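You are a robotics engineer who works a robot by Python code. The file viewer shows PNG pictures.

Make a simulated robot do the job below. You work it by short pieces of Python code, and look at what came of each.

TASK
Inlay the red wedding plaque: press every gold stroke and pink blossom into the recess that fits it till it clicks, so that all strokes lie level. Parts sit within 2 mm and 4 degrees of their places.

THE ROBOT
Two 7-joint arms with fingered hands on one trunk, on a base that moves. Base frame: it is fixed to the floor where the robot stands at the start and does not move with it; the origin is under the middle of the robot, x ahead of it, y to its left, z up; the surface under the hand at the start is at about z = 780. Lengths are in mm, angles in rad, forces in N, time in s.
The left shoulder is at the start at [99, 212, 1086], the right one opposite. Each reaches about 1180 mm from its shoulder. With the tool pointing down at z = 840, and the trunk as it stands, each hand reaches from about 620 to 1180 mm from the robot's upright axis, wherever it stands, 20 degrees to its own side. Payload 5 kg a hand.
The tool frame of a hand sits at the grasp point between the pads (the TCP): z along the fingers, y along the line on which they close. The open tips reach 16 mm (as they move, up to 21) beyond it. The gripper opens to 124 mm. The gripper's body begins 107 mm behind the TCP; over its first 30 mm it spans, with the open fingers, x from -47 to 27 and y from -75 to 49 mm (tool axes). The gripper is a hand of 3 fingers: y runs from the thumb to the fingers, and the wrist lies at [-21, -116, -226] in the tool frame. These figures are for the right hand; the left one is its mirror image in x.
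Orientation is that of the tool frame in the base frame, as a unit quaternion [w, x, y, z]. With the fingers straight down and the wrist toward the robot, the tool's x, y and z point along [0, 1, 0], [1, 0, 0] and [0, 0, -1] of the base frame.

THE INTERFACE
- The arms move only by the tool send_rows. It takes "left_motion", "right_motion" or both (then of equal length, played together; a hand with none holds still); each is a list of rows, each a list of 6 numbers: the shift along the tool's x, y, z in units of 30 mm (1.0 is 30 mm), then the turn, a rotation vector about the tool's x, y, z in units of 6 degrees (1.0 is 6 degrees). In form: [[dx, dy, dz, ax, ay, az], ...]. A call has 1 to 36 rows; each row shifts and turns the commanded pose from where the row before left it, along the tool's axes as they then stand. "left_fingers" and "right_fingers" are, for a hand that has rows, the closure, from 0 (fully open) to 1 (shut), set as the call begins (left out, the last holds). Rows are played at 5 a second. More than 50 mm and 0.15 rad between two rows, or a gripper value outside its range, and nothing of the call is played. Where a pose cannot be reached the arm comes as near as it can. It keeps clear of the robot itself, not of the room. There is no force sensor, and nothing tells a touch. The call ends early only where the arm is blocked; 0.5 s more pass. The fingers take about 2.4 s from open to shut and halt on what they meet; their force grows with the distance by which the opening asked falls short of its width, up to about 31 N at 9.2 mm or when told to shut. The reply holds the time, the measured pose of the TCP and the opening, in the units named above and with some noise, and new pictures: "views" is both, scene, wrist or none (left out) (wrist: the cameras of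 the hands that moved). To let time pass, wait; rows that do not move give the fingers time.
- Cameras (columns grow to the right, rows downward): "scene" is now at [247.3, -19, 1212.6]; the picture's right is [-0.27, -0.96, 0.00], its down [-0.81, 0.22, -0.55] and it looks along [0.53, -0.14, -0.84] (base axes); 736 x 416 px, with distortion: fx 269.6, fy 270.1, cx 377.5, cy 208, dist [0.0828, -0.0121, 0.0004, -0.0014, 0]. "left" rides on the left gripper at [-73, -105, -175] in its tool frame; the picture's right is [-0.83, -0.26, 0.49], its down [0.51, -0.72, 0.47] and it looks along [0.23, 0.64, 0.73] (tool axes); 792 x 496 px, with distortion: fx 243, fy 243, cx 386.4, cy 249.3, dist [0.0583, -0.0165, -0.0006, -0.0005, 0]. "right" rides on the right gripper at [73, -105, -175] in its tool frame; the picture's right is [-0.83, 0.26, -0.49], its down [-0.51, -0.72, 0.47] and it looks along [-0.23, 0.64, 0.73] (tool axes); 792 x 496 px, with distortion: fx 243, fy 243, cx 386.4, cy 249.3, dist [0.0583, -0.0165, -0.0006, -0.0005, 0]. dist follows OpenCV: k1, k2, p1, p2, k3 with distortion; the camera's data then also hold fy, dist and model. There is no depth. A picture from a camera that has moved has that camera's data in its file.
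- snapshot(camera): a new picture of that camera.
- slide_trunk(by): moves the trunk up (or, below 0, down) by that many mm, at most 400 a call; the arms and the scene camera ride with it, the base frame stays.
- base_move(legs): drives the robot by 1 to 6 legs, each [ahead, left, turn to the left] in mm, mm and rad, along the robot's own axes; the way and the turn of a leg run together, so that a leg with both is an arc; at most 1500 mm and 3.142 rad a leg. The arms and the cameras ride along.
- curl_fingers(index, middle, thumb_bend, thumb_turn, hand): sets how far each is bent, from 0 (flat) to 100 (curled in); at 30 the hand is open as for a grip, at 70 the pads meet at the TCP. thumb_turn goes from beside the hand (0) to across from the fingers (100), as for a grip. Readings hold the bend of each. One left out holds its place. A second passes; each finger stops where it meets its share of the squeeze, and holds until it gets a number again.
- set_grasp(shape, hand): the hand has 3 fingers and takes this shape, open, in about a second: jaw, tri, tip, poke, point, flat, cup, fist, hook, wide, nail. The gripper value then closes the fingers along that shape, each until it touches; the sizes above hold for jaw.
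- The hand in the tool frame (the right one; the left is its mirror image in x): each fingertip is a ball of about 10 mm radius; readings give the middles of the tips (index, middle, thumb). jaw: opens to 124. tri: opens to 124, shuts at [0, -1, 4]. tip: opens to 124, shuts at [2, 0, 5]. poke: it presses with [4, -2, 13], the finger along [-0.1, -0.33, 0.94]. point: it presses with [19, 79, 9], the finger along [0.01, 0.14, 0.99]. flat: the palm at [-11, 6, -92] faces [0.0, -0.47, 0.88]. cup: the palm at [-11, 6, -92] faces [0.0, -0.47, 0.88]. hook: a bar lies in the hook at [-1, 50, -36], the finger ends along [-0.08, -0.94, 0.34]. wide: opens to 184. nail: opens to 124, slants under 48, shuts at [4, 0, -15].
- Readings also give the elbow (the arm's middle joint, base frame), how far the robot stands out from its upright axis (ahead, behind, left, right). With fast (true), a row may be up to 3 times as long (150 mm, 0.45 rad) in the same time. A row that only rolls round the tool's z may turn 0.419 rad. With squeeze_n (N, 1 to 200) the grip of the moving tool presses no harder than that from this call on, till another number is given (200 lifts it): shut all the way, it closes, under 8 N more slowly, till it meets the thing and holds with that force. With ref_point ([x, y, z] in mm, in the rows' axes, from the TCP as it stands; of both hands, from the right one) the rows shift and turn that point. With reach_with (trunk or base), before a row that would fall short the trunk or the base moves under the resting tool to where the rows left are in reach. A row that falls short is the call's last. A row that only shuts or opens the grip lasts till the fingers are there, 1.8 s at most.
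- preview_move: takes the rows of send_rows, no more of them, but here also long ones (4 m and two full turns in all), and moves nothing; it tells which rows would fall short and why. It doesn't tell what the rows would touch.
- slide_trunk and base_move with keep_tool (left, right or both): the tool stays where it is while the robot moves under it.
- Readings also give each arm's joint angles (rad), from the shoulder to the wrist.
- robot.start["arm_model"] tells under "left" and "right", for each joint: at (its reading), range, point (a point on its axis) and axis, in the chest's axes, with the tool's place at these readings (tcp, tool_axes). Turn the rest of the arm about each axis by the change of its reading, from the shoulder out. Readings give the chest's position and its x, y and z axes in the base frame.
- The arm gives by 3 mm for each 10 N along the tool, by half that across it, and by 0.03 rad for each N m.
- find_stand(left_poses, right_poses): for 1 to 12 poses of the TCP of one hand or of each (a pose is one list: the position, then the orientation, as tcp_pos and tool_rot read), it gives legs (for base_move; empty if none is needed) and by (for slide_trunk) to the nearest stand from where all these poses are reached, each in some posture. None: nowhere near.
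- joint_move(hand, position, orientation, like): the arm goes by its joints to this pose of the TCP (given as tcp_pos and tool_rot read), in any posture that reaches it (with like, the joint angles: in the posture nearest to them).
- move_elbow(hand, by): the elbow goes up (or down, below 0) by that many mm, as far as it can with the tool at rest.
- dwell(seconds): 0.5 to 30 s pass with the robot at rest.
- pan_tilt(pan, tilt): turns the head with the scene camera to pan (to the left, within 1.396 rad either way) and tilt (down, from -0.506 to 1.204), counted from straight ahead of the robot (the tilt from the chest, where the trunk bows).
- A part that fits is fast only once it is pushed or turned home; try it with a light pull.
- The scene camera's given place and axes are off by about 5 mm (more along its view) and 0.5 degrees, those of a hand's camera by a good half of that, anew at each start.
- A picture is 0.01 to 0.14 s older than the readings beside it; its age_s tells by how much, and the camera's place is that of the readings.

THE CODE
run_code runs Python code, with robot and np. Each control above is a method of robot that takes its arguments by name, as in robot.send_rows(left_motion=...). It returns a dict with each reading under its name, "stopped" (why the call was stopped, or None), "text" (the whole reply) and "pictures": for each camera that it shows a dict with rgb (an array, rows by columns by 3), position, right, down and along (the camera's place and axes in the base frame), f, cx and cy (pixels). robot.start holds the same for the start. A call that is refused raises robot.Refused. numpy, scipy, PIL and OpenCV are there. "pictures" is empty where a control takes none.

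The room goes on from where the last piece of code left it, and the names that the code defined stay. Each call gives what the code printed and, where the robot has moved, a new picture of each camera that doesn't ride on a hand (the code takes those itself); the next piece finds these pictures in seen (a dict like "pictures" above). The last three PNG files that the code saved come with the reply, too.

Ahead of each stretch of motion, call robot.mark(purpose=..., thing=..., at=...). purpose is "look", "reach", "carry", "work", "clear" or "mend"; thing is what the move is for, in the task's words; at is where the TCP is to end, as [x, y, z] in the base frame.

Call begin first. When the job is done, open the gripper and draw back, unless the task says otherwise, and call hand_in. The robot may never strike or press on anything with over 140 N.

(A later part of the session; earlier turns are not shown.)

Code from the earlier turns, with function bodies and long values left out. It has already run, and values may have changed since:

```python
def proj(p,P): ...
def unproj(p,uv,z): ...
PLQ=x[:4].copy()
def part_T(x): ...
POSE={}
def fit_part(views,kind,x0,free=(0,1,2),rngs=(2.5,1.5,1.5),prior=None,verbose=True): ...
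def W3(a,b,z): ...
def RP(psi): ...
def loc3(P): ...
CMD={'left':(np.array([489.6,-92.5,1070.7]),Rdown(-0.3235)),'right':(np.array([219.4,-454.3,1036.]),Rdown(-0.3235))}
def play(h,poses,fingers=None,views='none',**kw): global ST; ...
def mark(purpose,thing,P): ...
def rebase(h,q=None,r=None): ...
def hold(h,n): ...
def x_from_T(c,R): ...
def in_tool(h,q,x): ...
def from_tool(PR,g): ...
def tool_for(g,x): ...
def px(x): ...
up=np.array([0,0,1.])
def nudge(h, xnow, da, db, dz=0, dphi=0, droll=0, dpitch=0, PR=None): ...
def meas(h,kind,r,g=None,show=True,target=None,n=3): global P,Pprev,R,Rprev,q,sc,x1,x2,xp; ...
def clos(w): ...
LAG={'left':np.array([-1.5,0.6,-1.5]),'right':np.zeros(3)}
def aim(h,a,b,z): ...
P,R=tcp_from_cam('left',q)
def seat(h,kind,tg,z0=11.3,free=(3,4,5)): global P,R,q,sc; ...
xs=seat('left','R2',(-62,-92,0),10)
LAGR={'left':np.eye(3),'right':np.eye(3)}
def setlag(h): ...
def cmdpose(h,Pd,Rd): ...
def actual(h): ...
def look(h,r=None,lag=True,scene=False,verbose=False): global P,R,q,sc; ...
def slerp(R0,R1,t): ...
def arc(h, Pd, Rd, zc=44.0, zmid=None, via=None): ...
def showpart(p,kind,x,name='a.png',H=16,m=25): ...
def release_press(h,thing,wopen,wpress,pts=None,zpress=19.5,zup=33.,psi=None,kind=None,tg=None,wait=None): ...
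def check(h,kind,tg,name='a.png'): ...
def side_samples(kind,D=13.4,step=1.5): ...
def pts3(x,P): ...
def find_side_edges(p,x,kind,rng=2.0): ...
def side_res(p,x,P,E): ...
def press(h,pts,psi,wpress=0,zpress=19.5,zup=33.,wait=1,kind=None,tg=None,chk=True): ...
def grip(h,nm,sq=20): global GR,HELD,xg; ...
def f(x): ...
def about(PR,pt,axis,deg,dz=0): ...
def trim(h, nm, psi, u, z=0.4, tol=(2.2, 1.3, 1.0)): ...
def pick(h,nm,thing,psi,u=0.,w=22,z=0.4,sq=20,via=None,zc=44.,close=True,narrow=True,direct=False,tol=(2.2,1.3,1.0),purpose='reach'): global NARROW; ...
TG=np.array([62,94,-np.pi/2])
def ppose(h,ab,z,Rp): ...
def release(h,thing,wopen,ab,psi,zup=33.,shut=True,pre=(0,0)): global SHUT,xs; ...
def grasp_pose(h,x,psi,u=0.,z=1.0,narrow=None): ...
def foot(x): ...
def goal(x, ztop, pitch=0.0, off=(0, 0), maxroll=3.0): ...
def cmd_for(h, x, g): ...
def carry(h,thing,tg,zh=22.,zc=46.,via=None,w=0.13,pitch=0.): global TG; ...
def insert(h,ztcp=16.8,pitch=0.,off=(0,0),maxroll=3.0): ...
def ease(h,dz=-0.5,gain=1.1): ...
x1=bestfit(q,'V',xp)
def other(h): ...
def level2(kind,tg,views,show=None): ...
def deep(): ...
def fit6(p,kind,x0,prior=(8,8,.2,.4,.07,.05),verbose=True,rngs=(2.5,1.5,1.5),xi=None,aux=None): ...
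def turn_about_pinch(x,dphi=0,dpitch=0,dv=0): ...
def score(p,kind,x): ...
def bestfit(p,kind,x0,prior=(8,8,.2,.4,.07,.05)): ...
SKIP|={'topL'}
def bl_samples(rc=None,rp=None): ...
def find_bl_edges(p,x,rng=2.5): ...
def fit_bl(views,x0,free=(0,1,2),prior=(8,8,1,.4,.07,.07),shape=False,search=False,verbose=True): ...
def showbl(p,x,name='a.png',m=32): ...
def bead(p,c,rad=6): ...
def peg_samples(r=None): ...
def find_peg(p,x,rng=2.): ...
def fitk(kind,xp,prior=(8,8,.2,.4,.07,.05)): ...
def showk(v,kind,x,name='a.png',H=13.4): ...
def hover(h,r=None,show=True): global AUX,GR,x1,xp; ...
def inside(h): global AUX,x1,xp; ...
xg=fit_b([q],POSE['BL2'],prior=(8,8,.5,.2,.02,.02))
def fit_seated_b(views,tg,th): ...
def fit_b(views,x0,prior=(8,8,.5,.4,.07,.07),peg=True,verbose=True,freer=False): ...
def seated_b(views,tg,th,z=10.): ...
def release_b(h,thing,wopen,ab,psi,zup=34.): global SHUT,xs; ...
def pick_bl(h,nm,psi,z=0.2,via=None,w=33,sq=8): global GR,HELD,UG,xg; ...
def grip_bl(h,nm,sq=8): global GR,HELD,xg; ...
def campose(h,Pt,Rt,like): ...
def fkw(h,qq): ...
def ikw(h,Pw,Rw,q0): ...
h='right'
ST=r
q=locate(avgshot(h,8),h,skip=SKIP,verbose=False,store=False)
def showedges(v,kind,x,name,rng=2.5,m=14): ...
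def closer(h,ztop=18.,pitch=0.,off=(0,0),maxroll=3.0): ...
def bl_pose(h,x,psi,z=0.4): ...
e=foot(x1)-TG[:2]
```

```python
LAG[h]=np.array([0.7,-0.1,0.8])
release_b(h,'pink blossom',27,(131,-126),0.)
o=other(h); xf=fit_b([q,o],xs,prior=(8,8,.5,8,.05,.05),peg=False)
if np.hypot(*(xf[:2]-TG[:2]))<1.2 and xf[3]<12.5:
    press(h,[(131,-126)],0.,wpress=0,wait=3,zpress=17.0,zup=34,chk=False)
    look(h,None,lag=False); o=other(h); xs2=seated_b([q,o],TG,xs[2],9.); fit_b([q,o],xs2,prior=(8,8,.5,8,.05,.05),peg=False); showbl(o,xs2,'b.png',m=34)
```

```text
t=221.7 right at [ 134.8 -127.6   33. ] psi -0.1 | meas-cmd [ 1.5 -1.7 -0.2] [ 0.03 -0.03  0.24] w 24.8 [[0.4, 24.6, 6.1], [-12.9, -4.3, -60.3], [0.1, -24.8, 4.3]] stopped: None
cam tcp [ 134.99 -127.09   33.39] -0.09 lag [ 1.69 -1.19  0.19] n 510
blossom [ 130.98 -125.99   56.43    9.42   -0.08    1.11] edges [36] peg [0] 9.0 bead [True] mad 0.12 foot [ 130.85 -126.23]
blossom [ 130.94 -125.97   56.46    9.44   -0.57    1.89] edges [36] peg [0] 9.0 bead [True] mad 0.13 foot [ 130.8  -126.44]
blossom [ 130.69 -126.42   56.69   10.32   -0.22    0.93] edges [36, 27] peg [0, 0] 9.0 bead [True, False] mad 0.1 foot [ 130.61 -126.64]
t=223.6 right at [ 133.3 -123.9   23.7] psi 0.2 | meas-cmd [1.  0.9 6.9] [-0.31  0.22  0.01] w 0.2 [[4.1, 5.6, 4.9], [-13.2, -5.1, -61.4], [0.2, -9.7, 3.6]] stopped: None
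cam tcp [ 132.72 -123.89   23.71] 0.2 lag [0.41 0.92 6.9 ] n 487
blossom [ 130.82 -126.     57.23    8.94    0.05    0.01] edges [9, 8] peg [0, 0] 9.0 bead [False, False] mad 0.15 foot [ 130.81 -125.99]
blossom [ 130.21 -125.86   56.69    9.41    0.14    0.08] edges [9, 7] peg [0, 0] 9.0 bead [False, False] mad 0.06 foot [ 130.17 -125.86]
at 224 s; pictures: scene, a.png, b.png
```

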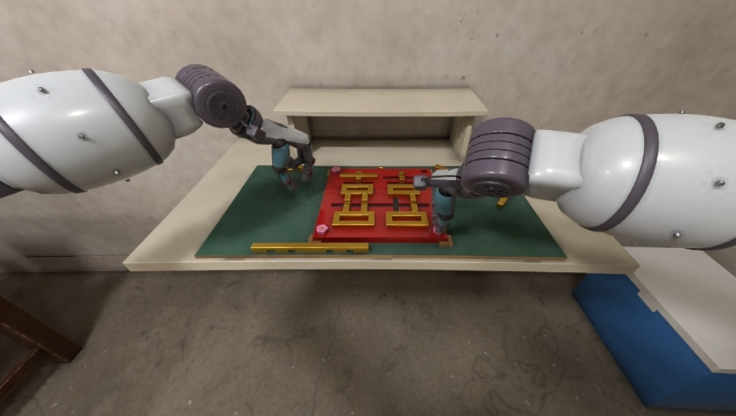

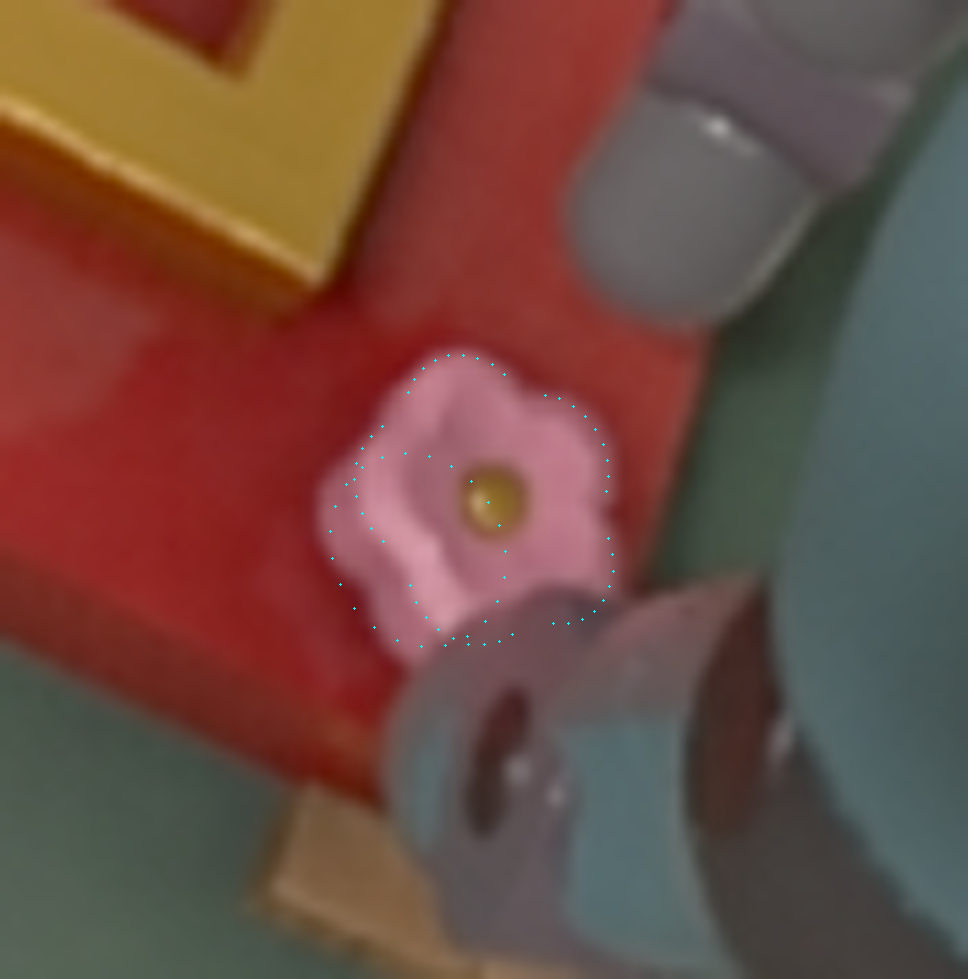

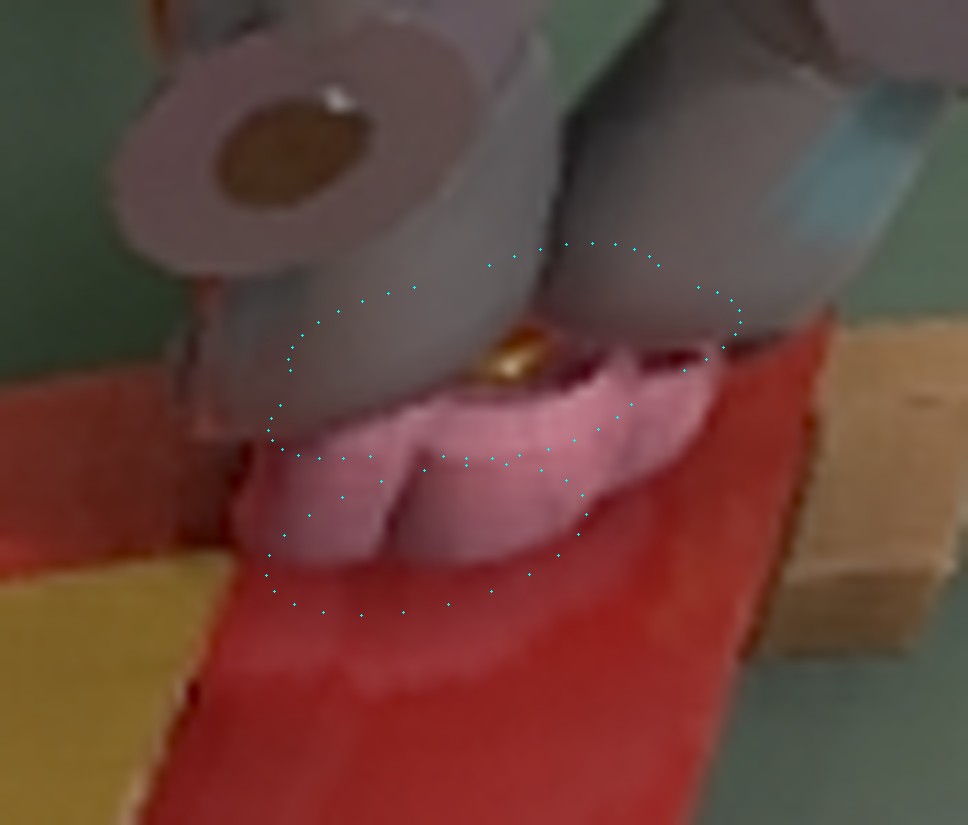

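```python
SKIP.add('hBR'); LAG[h]=np.array([0.4,-0.5,0.0]); LAGR[h]=np.eye(3)
UG=23.
ok=pick(h,'T2','gold stroke (top bar)',-35.8,u=UG,w=22,z=0.7,sq=8,narrow=True,tol=(2.5,1.3,0.8))
print(ST['right_joint angles'])
```

```text
t=226.5 right at [234.4 125.7   0.7] psi -35.7 | meas-cmd [-0.1  0.  -0. ] [ 0.17 -0.03 -0.12] w 20.9 [[2.1, 20.2, 5.5], [-13.7, -3.2, -56.7], [0.1, -22.0, 4.1]] stopped: None
cam tcp [233.69 124.91  -0.59] -35.8 lag [-0.87 -0.84 -1.29] n 110
T [214.42 136.8  -36.1   -2.7    0.     0.  ] [91] mad 0.05 bias [0.01 0.23]
grasp error (tool axes) [ 1.2 -0.3  1.3]
t=227.0 right at [236.4 125.2   2.4] psi -35.8 | meas-cmd [ 0.7 -0.   0.4] [-0.07  0.19  0.03] w 20.9 [[2.1, 20.2, 5.5], [-13.7, -3.2, -56.7], [0.1, -22.0, 4.1]] stopped: None
cam tcp [235.54 125.04   0.97] -35.81 lag [-0.15 -0.2  -1.02] n 108
after trim [-0.2  0.9 -0.3]
t=228.7 right at [236.2 125.3   2.2] psi -35.8 | meas-cmd [0.5 0.  0.2] [0.08 0.12 0.03] w 10.9 [[3.3, 14.1, 4.6], [-13.3, -3.9, -66.9], [0.1, -15.5, 2.8]] stopped: None
cam tcp [235.23 125.13   0.75] -35.79 lag [-0.46 -0.11 -1.24] n 108
fit6 T [214.63 137.45 -31.18  -2.3   -0.23   0.87] 89 29 [] mad 0.05 foot [214.42 137.51]
in tool [23.9  -2.11  3.1 ]
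[2.094, 0.646, -1.513, 1.44, 0.824, -1.456, 1.461]
at 229 s; pictures: scene, a.png
```

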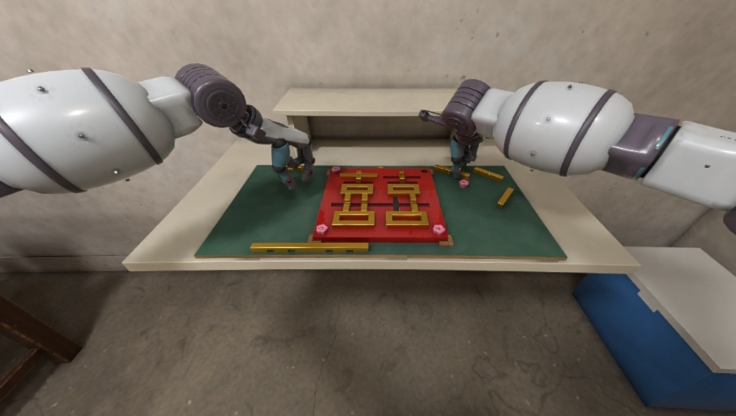

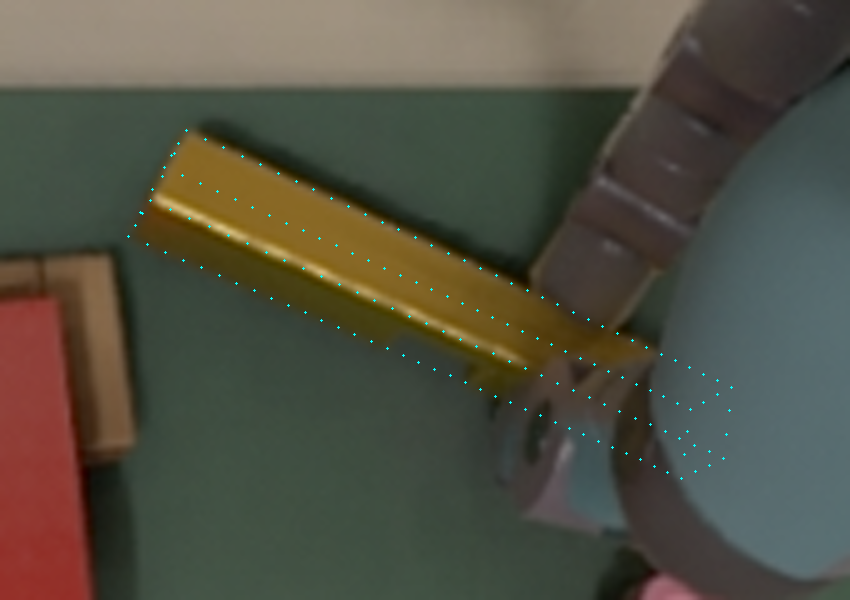

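```python
LAG[h]=np.array([0.3,-0.4,-0.5]); LAGR[h]=np.eye(3)
# the tips tend to settle square again in the air: expect half of the turn back
xg2=turn_about_pinch(xg,np.radians(-3),np.radians(-1.5),0); GR=in_tool(h,q,xg2)
carry(h,'gold stroke (top bar)',(62,94,0),zh=30,zc=52,pitch=-0.5)
```

```text
t=231.0 right at [86.4 93.  33.7] psi -1.8 | meas-cmd [ 0.7 -1.7 -0.4] [0.19 0.15 0.17] w 9.8 [[3.2, 15.1, 4.9], [-11.0, -2.1, -71.2], [0.1, -15.5, 2.8]] stopped: None
cam tcp [85.34 93.28 33.16] -1.7 lag [-0.37 -1.36 -0.94] n 319
pred  [61.19 93.12 -0.08 29.68 -0.43 -0.21]
fit6 T [61.38 92.07  2.38 28.88 -2.03 -2.87] 93 29 [80] mad 0.14 foot [62.1 91.6]
foot error [ 0.1 -2.4] phi 2.38
at 231 s; pictures: scene, a.png, b.png
```

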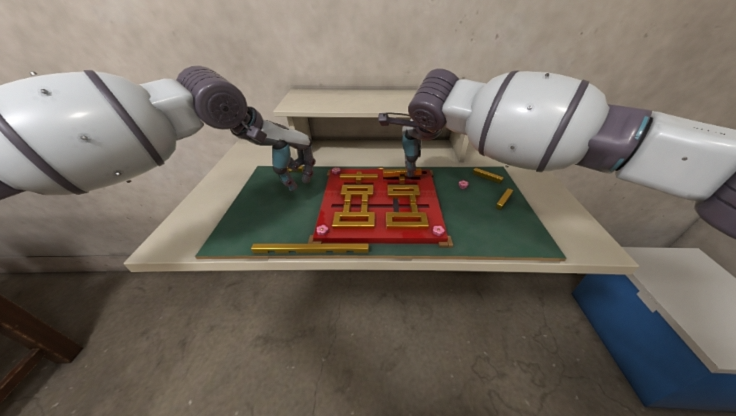

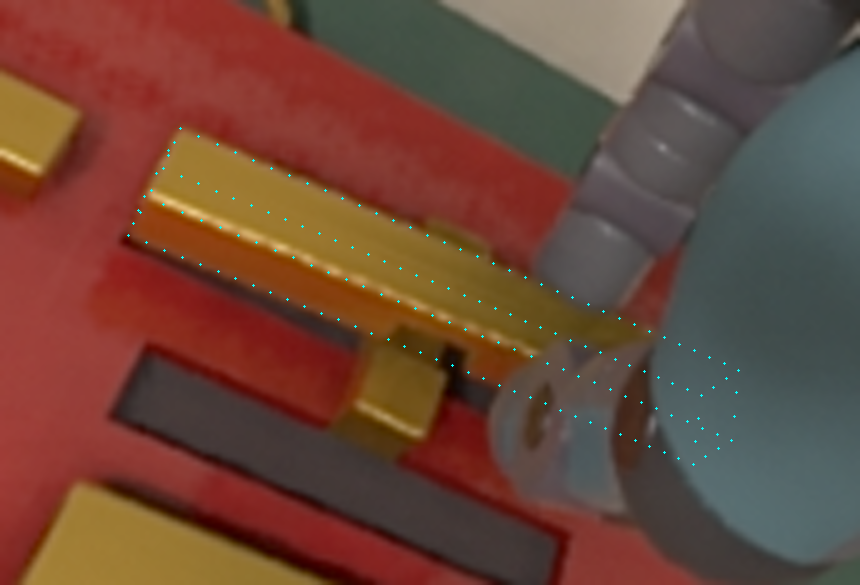

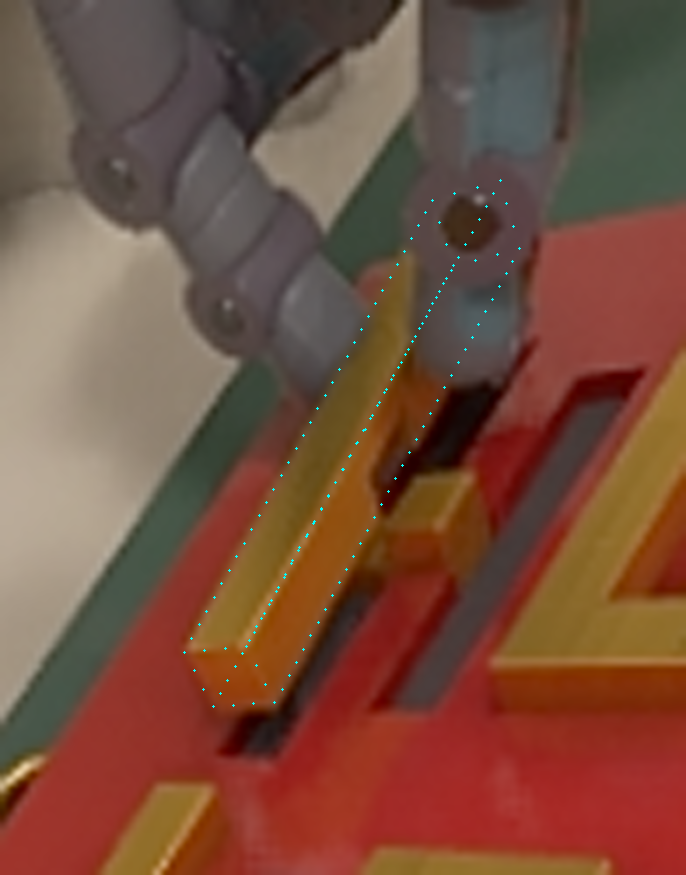

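```python
closer(h,19.5,pitch=-1.2,maxroll=2.0)
```

```text
t=232.0 right at [87.4 95.9 24.3] psi -3.8 | meas-cmd [ 1.2 -0.1  0.2] [ 0.02  0.1  -0.29] w 9.8 [[3.2, 15.1, 4.9], [-11.0, -2.1, -71.2], [0.1, -15.5, 2.8]] stopped: None
cam tcp [86.46 95.98 23.56] -3.75 lag [ 0.28 -0.07 -0.46] n 287
pred  [62.37 95.62  0.38 19.92 -2.02 -1.36]
fit6 T [62.26 95.48  0.4  20.15 -1.53 -1.26] 94 29 [86] mad 0.13 foot [62.57 95.1 ]
foot error [0.57 1.1 ] phi 0.4
at 232 s; pictures: scene, a.png, b.png
```

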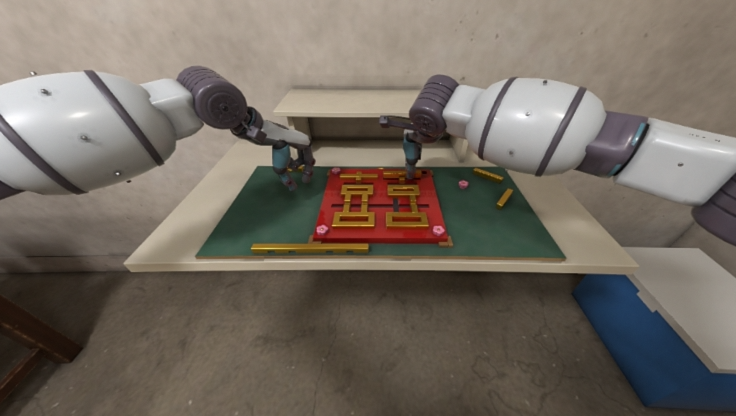

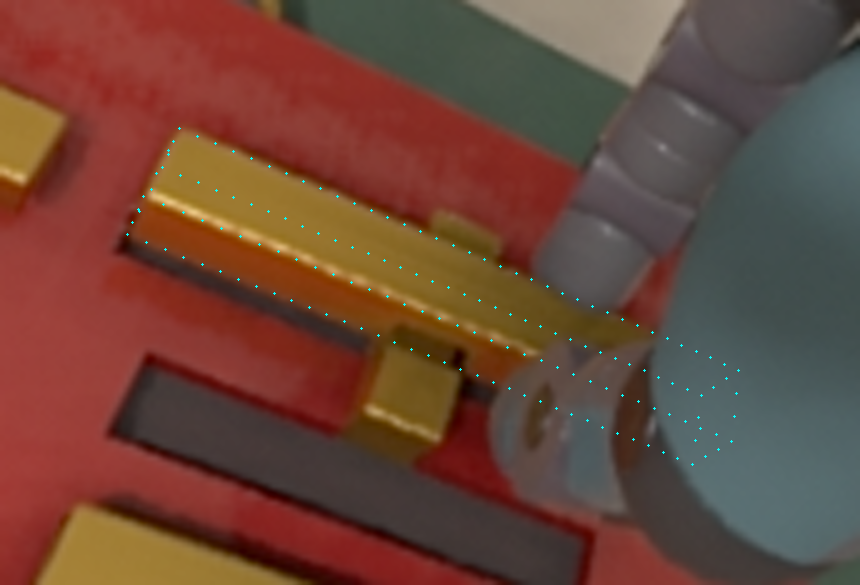

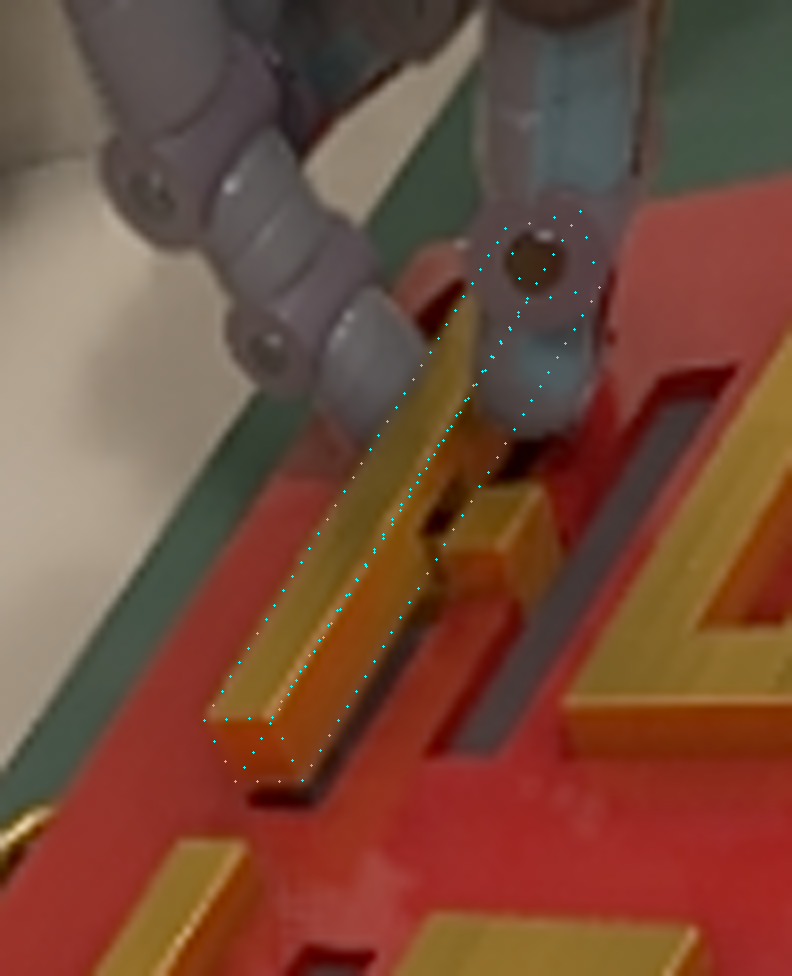

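```python
insert(h,ztcp=16.6,pitch=-1.0,maxroll=1.5,off=(0,0.1)); print(deep())
```

```text
t=232.8 right at [86.6 94.9 19.6] psi -4.4 | meas-cmd [0.9 0.1 2.5] [-0.06 -0.22 -0.02] w 9.8 [[3.2, 13.7, 4.1], [-11.0, -2.1, -71.2], [0.1, -15.5, 2.8]] stopped: None
cam tcp [86.01 94.64 19.04] -4.3 lag [ 0.33 -0.22  1.98] n 279
pred  [61.81 94.37 -0.15 15.63 -1.52 -1.24]
fit6 T [62.16 94.2  -0.23 17.95 -0.58  3.17] 94 29 [74] mad 0.12 foot [61.38 94.06]
False
at 233 s; pictures: scene, a.png, b.png
```

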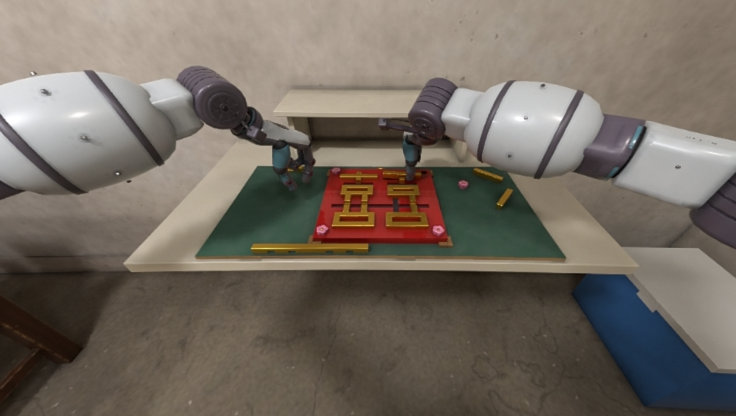

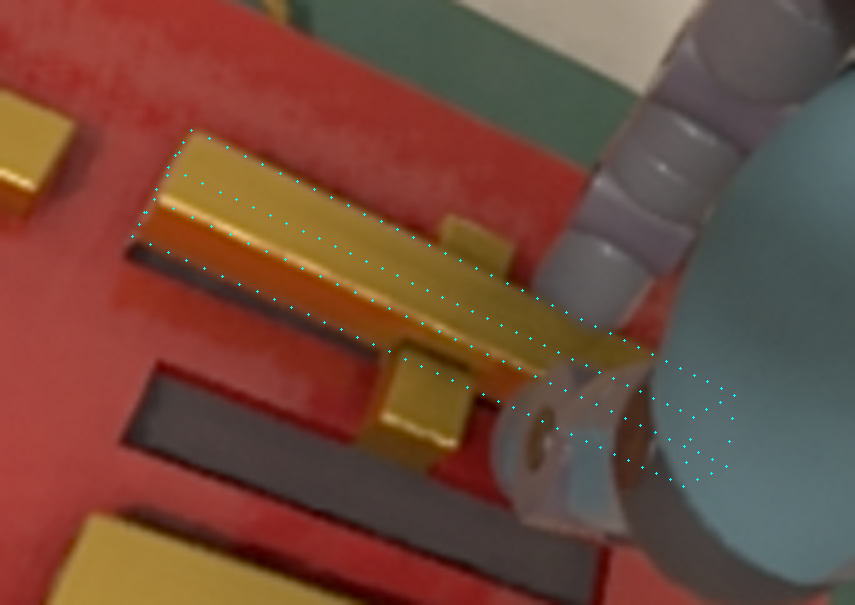

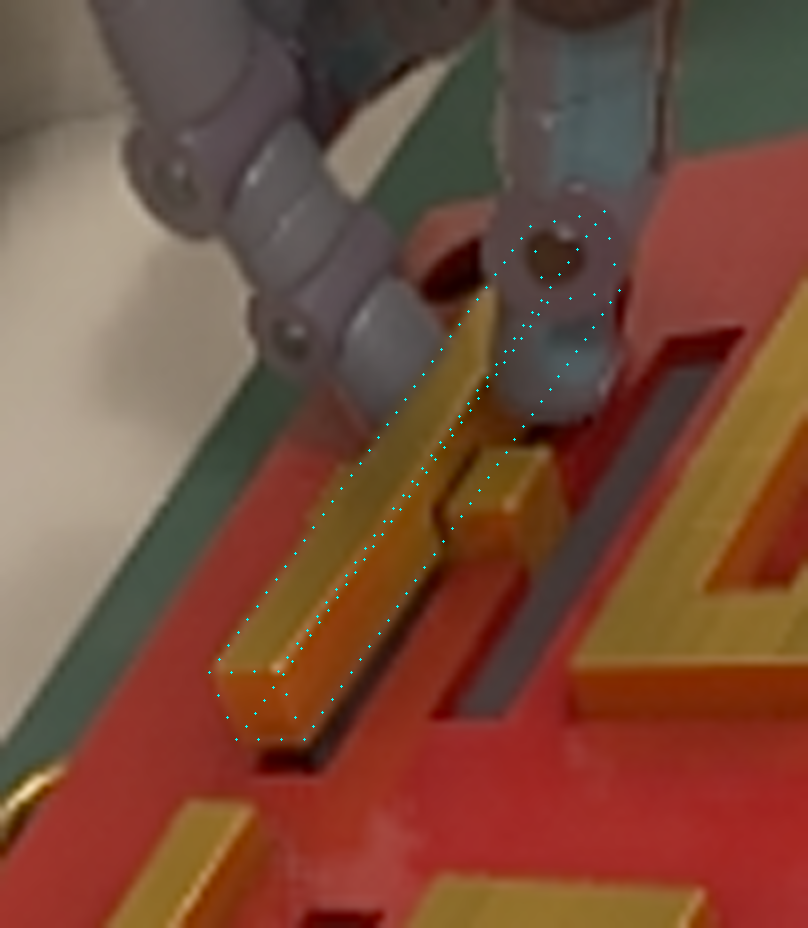

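```python
xs_,_=fit_part([q,other(h)],'SV',[62,94,np.pi/2,9.6],free=(0,1,2))
A=nudge(h,x1,0.9,-0.15,1.2,0.2,PR=(P,R))
r=play(h,[A]); inside(h); print(deep())
```

```text
SV [61.65 93.64 89.64  9.6   0.    0.  ] [40, 27] mad 0.15 bias [ 0.02 -0.  ]
t=233.3 right at [87.2 94.7 19.5] psi -4.4 | meas-cmd [ 0.6 -0.1  1.2] [-0.06 -0.23  0.18] w 9.8 [[3.2, 13.7, 4.1], [-11.0, -2.1, -71.2], [0.1, -15.5, 2.8]] stopped: None
cam tcp [87.   94.56 18.57] -4.28 lag [ 0.42 -0.24  0.32] n 277
pred  [62.8  94.28 -0.14 15.17 -1.5  -1.22]
fit6 T [63.4  94.1  -0.32 18.53 -1.89  6.57] 83 30 [54] mad 0.11 foot [61.8  93.65]
False
at 233 s; pictures: scene, a.png, b.png
```

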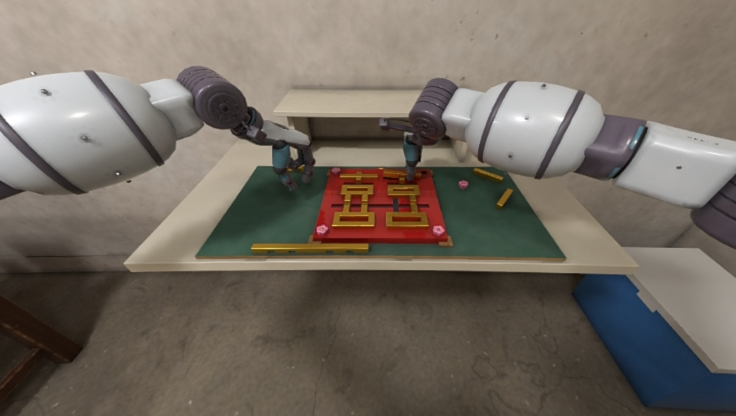

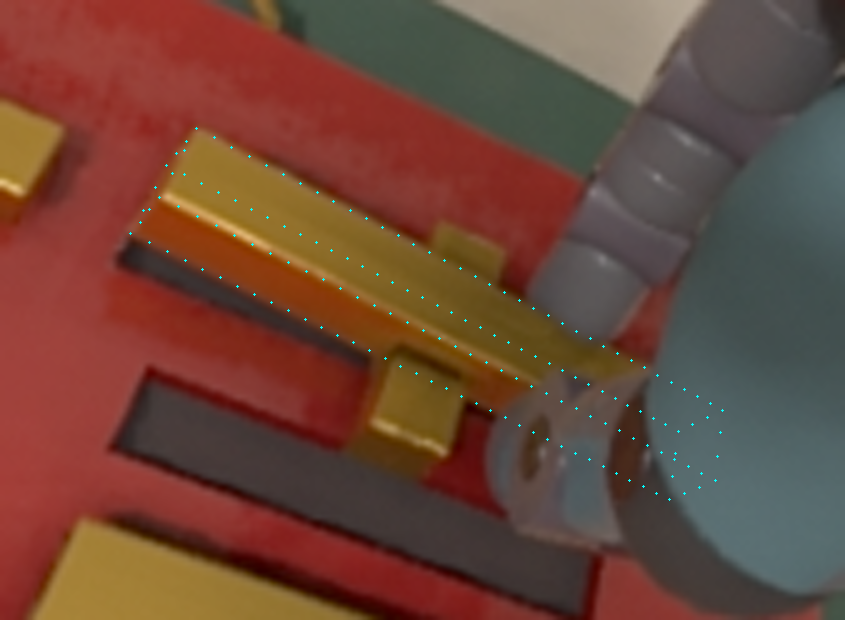

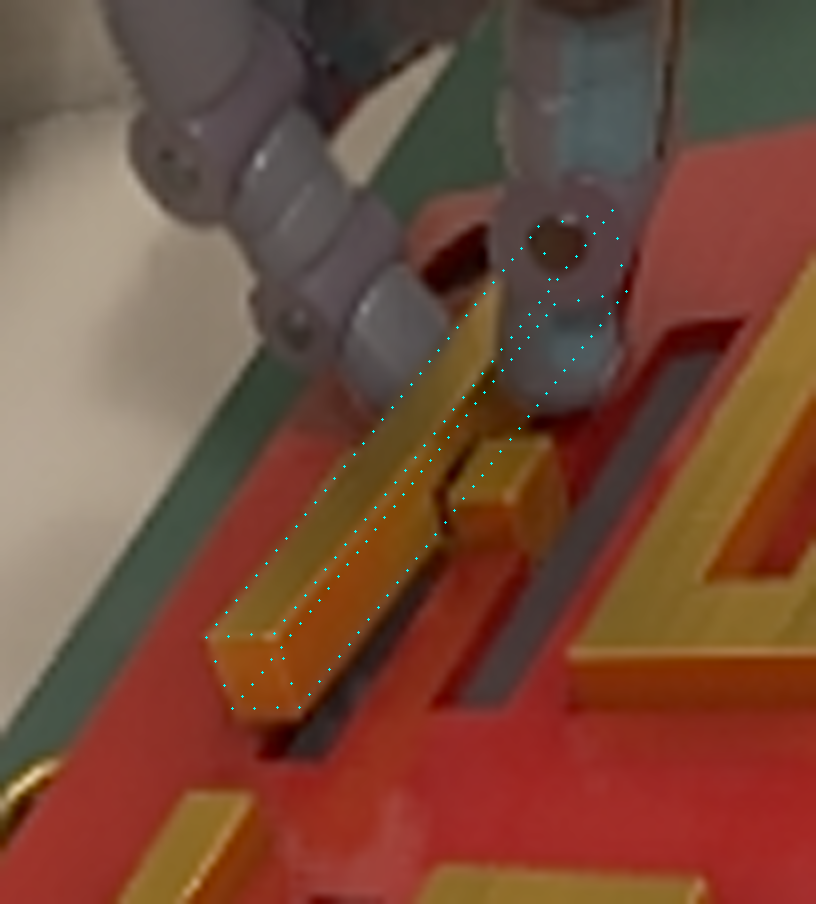

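```python
mark('mend','gold stroke (top bar)',W3(86,94,17))
TG=np.array([61.8,93.7,0.])
GR=in_tool(h,q,x1)
A=cmd_for(h,x1,goal(x1,19.8,-0.5,maxroll=1.0)); P0,R0=CMD[h]
r=play(h,[((P0+A[0])/2+0.7*up,slerp(R0,A[1],.5)),A]); hover(h,r)
```

```text
t=234.1 right at [85.9 94.3 23.5] psi -3.5 | meas-cmd [ 1.2 -0.5  1. ] [-0.15 -0.14 -0.14] w 9.7 [[3.2, 13.7, 4.1], [-11.0, -2.1, -71.2], [0.1, -15.5, 2.8]] stopped: None
cam tcp [84.89 95.1  22.6 ] -3.51 lag [0.21 0.32 0.16] n 267
pred  [61.47 94.43  0.2  19.67 -0.82 -0.45]
fit6 T [61.24 94.25  0.61 18.23  1.01 -3.89] 92 10 [75] mad 0.11 foot [62.19 94.5 ]
foot error [0.39 0.8 ] phi 0.61
at 234 s; pictures: scene, a.png, b.png
```

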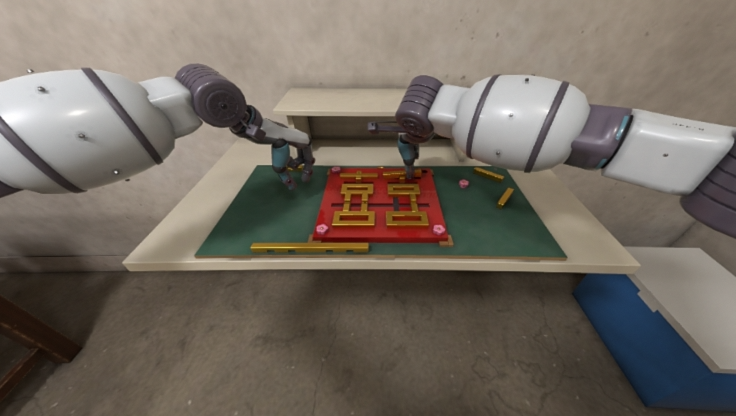

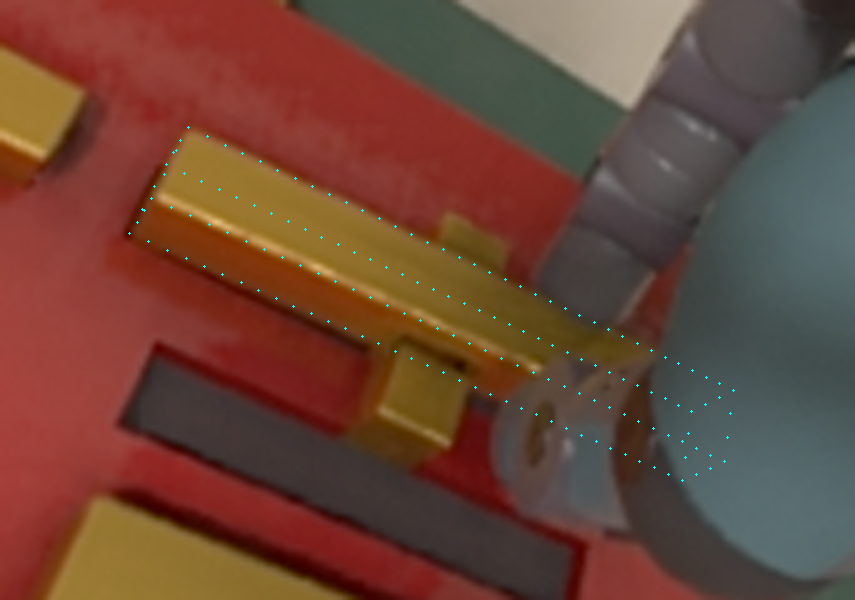

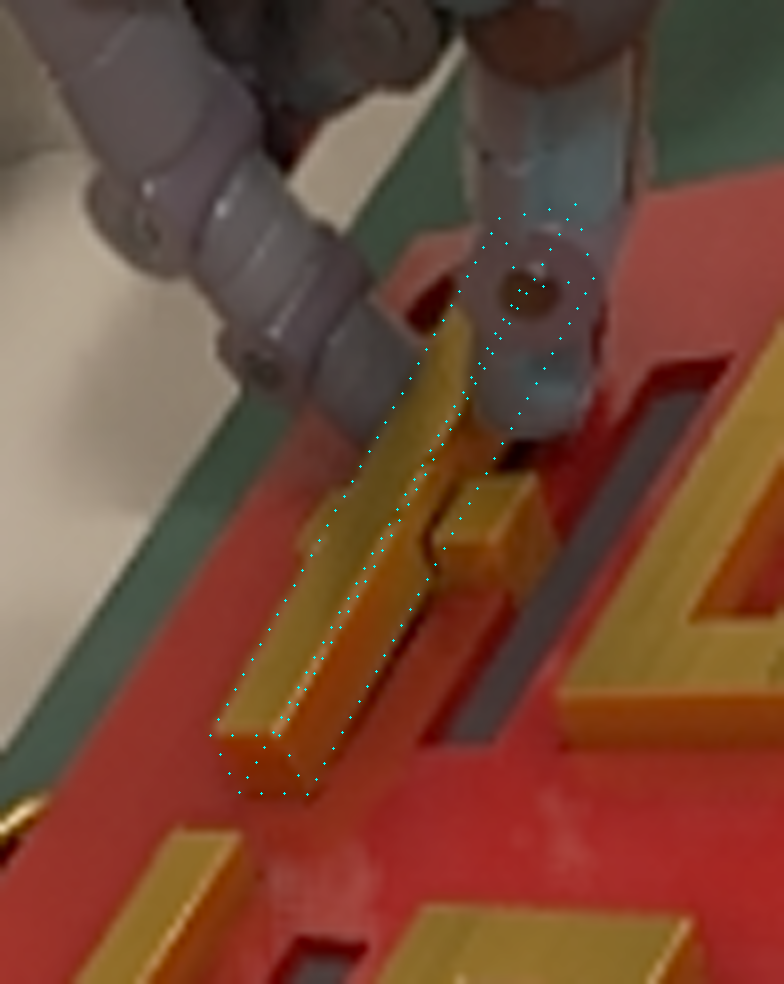

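```python
A=nudge(h,x1,-0.2,-0.9,-1.2,-0.6,PR=(P,R))
r=play(h,[A]); inside(h); print(deep())
```

```text
t=234.6 right at [85.7 93.3 21.2] psi -4.1 | meas-cmd [ 1.2 -0.3 -0.1] [-0.08 -0.06 -0.16] w 9.7 [[3.2, 13.7, 4.1], [-11.0, -2.1, -71.2], [0.1, -15.5, 2.8]] stopped: None
cam tcp [85.01 93.63 21.35] -4.05 lag [ 0.53 -0.    0.11] n 256
pred  [61.36 93.    0.08 16.98  1.04 -3.88]
fit6 T [61.3  93.47 -0.52 16.98  2.54 -3.72] 92 3 [77] mad 0.08 foot [62.21 94.08]
False
at 235 s; pictures: scene, a.png, b.png
```

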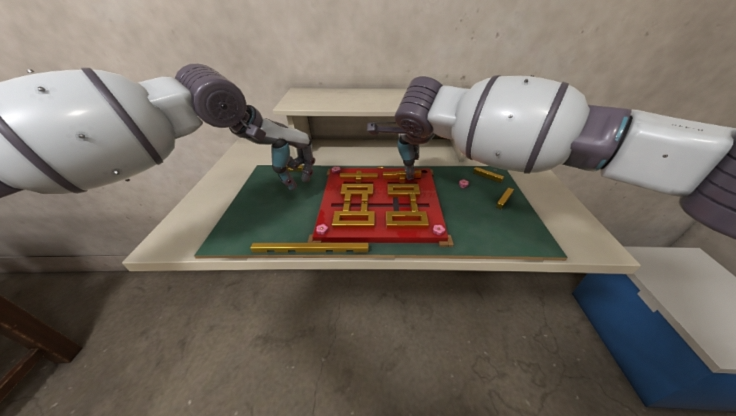

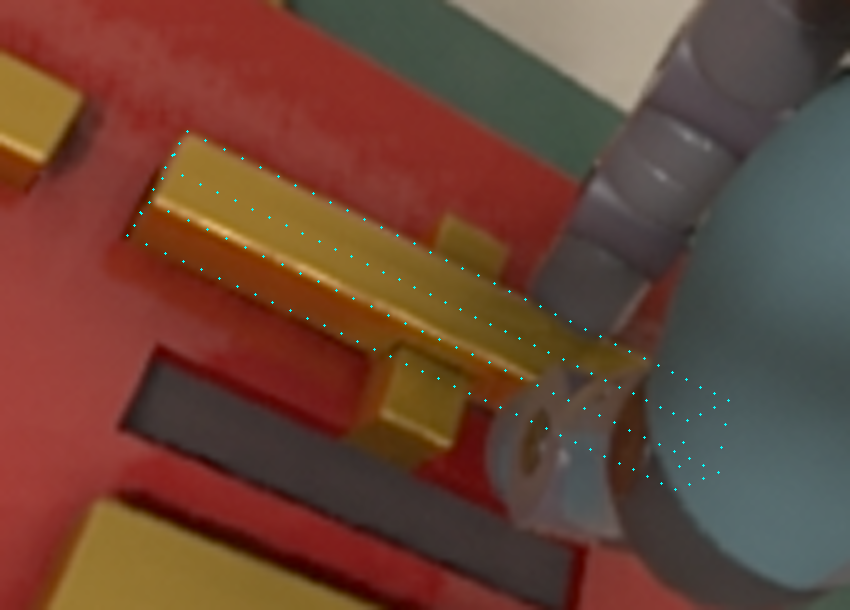

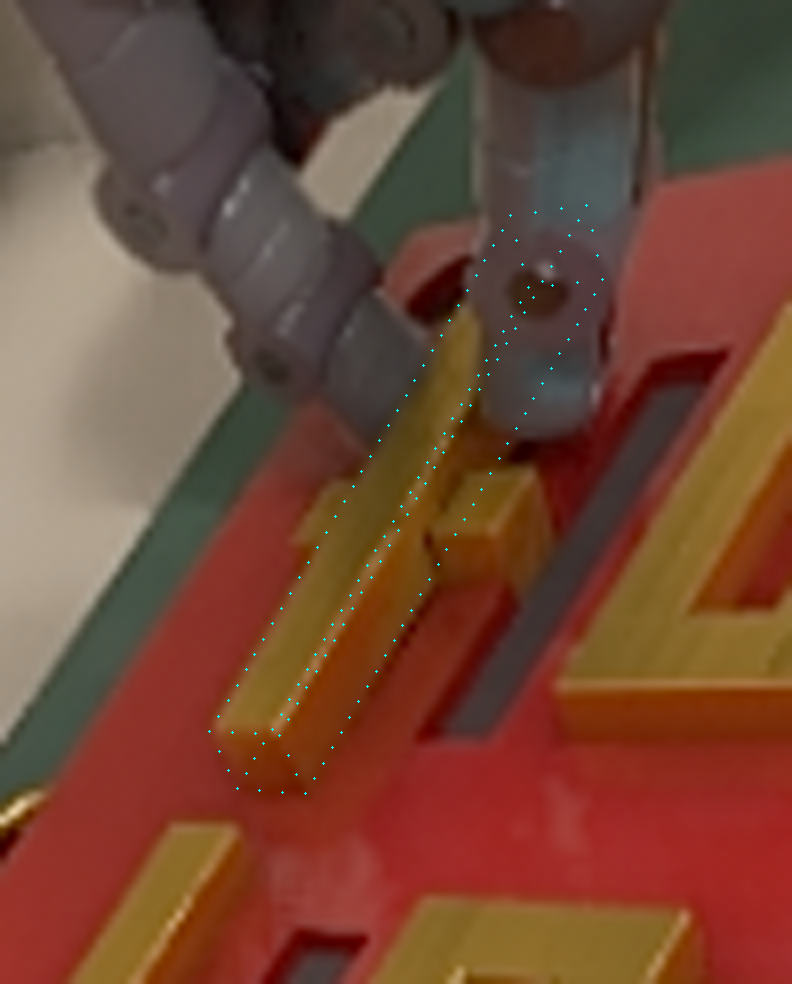

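```python
g=x1.copy(); g[0]=61.75; g[1]=93.6; g[2]=np.radians(-0.1); g[3]=13.2; g[5]=np.radians(-0.8)
A=cmd_for(h,x1,g); P0,R0=CMD[h]
r=play(h,[(P0+(A[0]-P0)*t,slerp(R0,A[1],t)) for t in (0.35,0.7,1.)]); inside(h); TG=np.array([62.,94.,0.]); print(deep())
```

```text
t=235.7 right at [86.  93.6 18.3] psi -3.8 | meas-cmd [ 0.9 -0.4  2. ] [-0.07  0.03 -0.08] w 9.7 [[3.2, 13.7, 4.1], [-11.0, -2.1, -71.2], [0.1, -15.5, 2.8]] stopped: None
cam tcp [85.91 93.7  17.38] -3.68 lag [ 0.79 -0.27  1.13] n 259
pred  [62.07 92.86  0.54 14.29  1.   -0.78]
fit6 T [62.03 93.37 -0.47 13.95  2.01 -1.3 ] 86 2 [76] mad 0.07 foot [62.35 93.86]
True
at 236 s; pictures: scene, a.png, b.png
```

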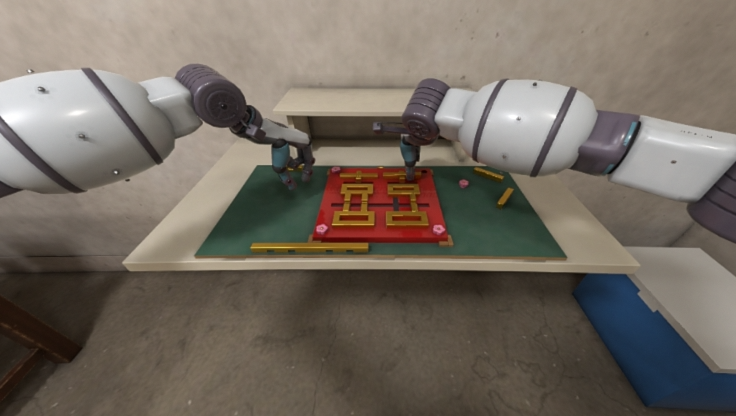

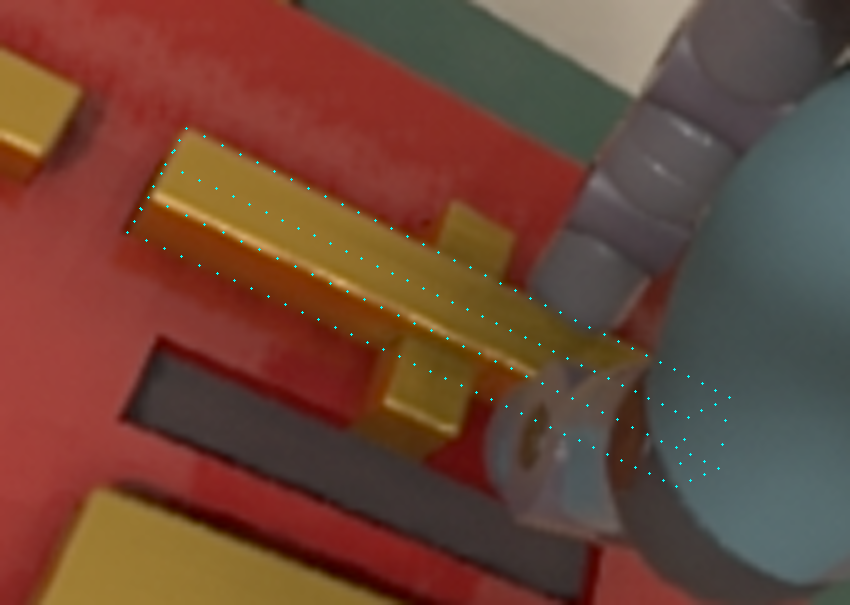

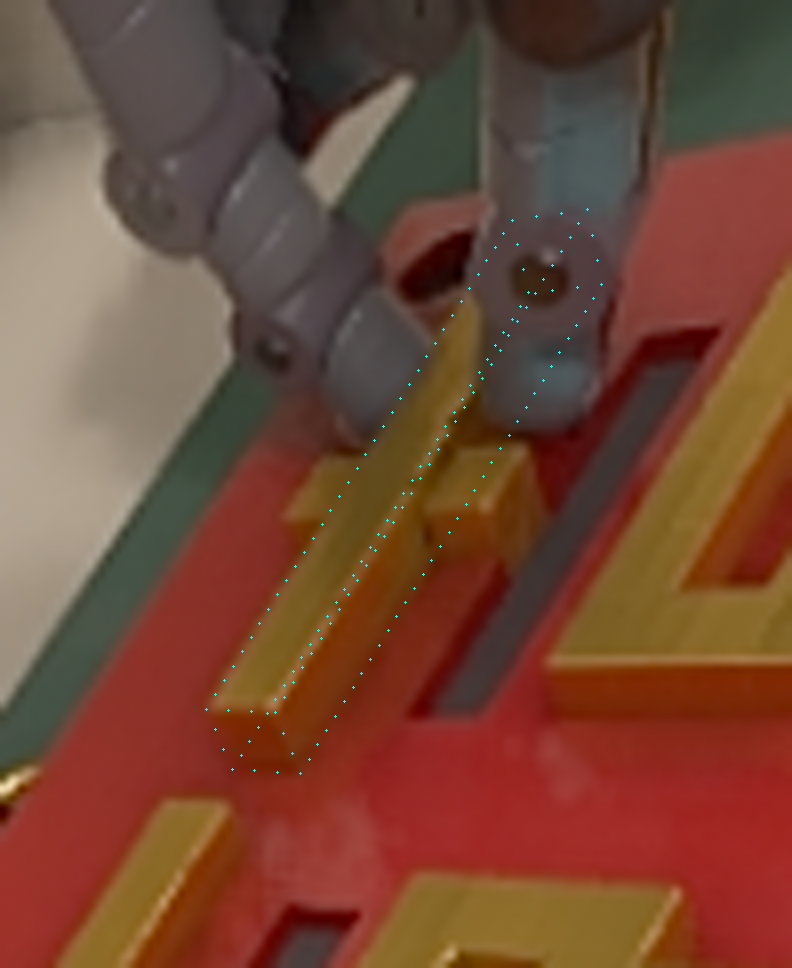

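```python
LAG[h]=np.array([0.5,-0.3,0.1]); LAGR[h]=np.eye(3)
ok=release(h,'gold stroke (top bar)',19,(79,94),-2)
o=other(h); xl=level2('T',TG,[q,o]); print(ok)
if xl[3]<12.3 and np.hypot(*(xl[:2]-TG[:2]))<1.0:
    press(h,[(79,94)],-2,wpress=0,wait=2,zpress=17.0)
    o=other(h); xl=level2('T',TG,[q,o]); showpart(o,'T',xl,'b.png',H=9.6)
```

```text
t=238.0 right at [83.  94.8 33.3] psi -2.2 | meas-cmd [1.5 0.6 0.4] [-0.07  0.09  0.19] w 19.5 [[2.1, 19.1, 5.3], [-12.6, -3.8, -57.7], [-0.5, -21.3, 2.7]] stopped: None
cam tcp [82.99 94.93 32.4 ] -2.05 lag [ 1.5   0.74 -0.5 ] n 292
T [62.   94.    0.   10.23  0.    0.02] [104] mad 0.08 bias [ 0.05 -0.01]
T [62.18 93.29 -0.02 11.6   0.    0.  ] [100] mad 0.07 bias [ 0.02 -0.02]
T [62.31 93.58 -0.26 11.01  0.   -0.5 ] [100, 99] mad 0.11 bias [ 0.1 -0.1]
   ends [10.53 11.48]
True
t=239.6 right at [82.7 95.8 23.6] psi -2.1 | meas-cmd [2.2 2.6 6.1] [-0.24  0.25  0.14] w 0.0 [[3.9, 5.7, 4.6], [-12.4, -5.6, -60.7], [-0.6, -9.7, 2.7]] stopped: None
cam tcp [81.32 94.98 23.07] -2.1 lag [0.82 1.82 5.57] n 290
T [62.   94.    0.    9.39  0.   -0.11] [76] mad 0.07 bias [ 0.19 -0.01]
T [62.09 93.85  0.08  9.7   0.    0.  ] [75] mad 0.05 bias [ 0.18 -0.01]
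T [62.2  94.09  0.25  9.22  0.    0.28] [75, 62] mad 0.07 bias [ 0.24 -0.01]
   ends [9.49 8.96]
at 240 s; pictures: scene, a.png, b.png
```

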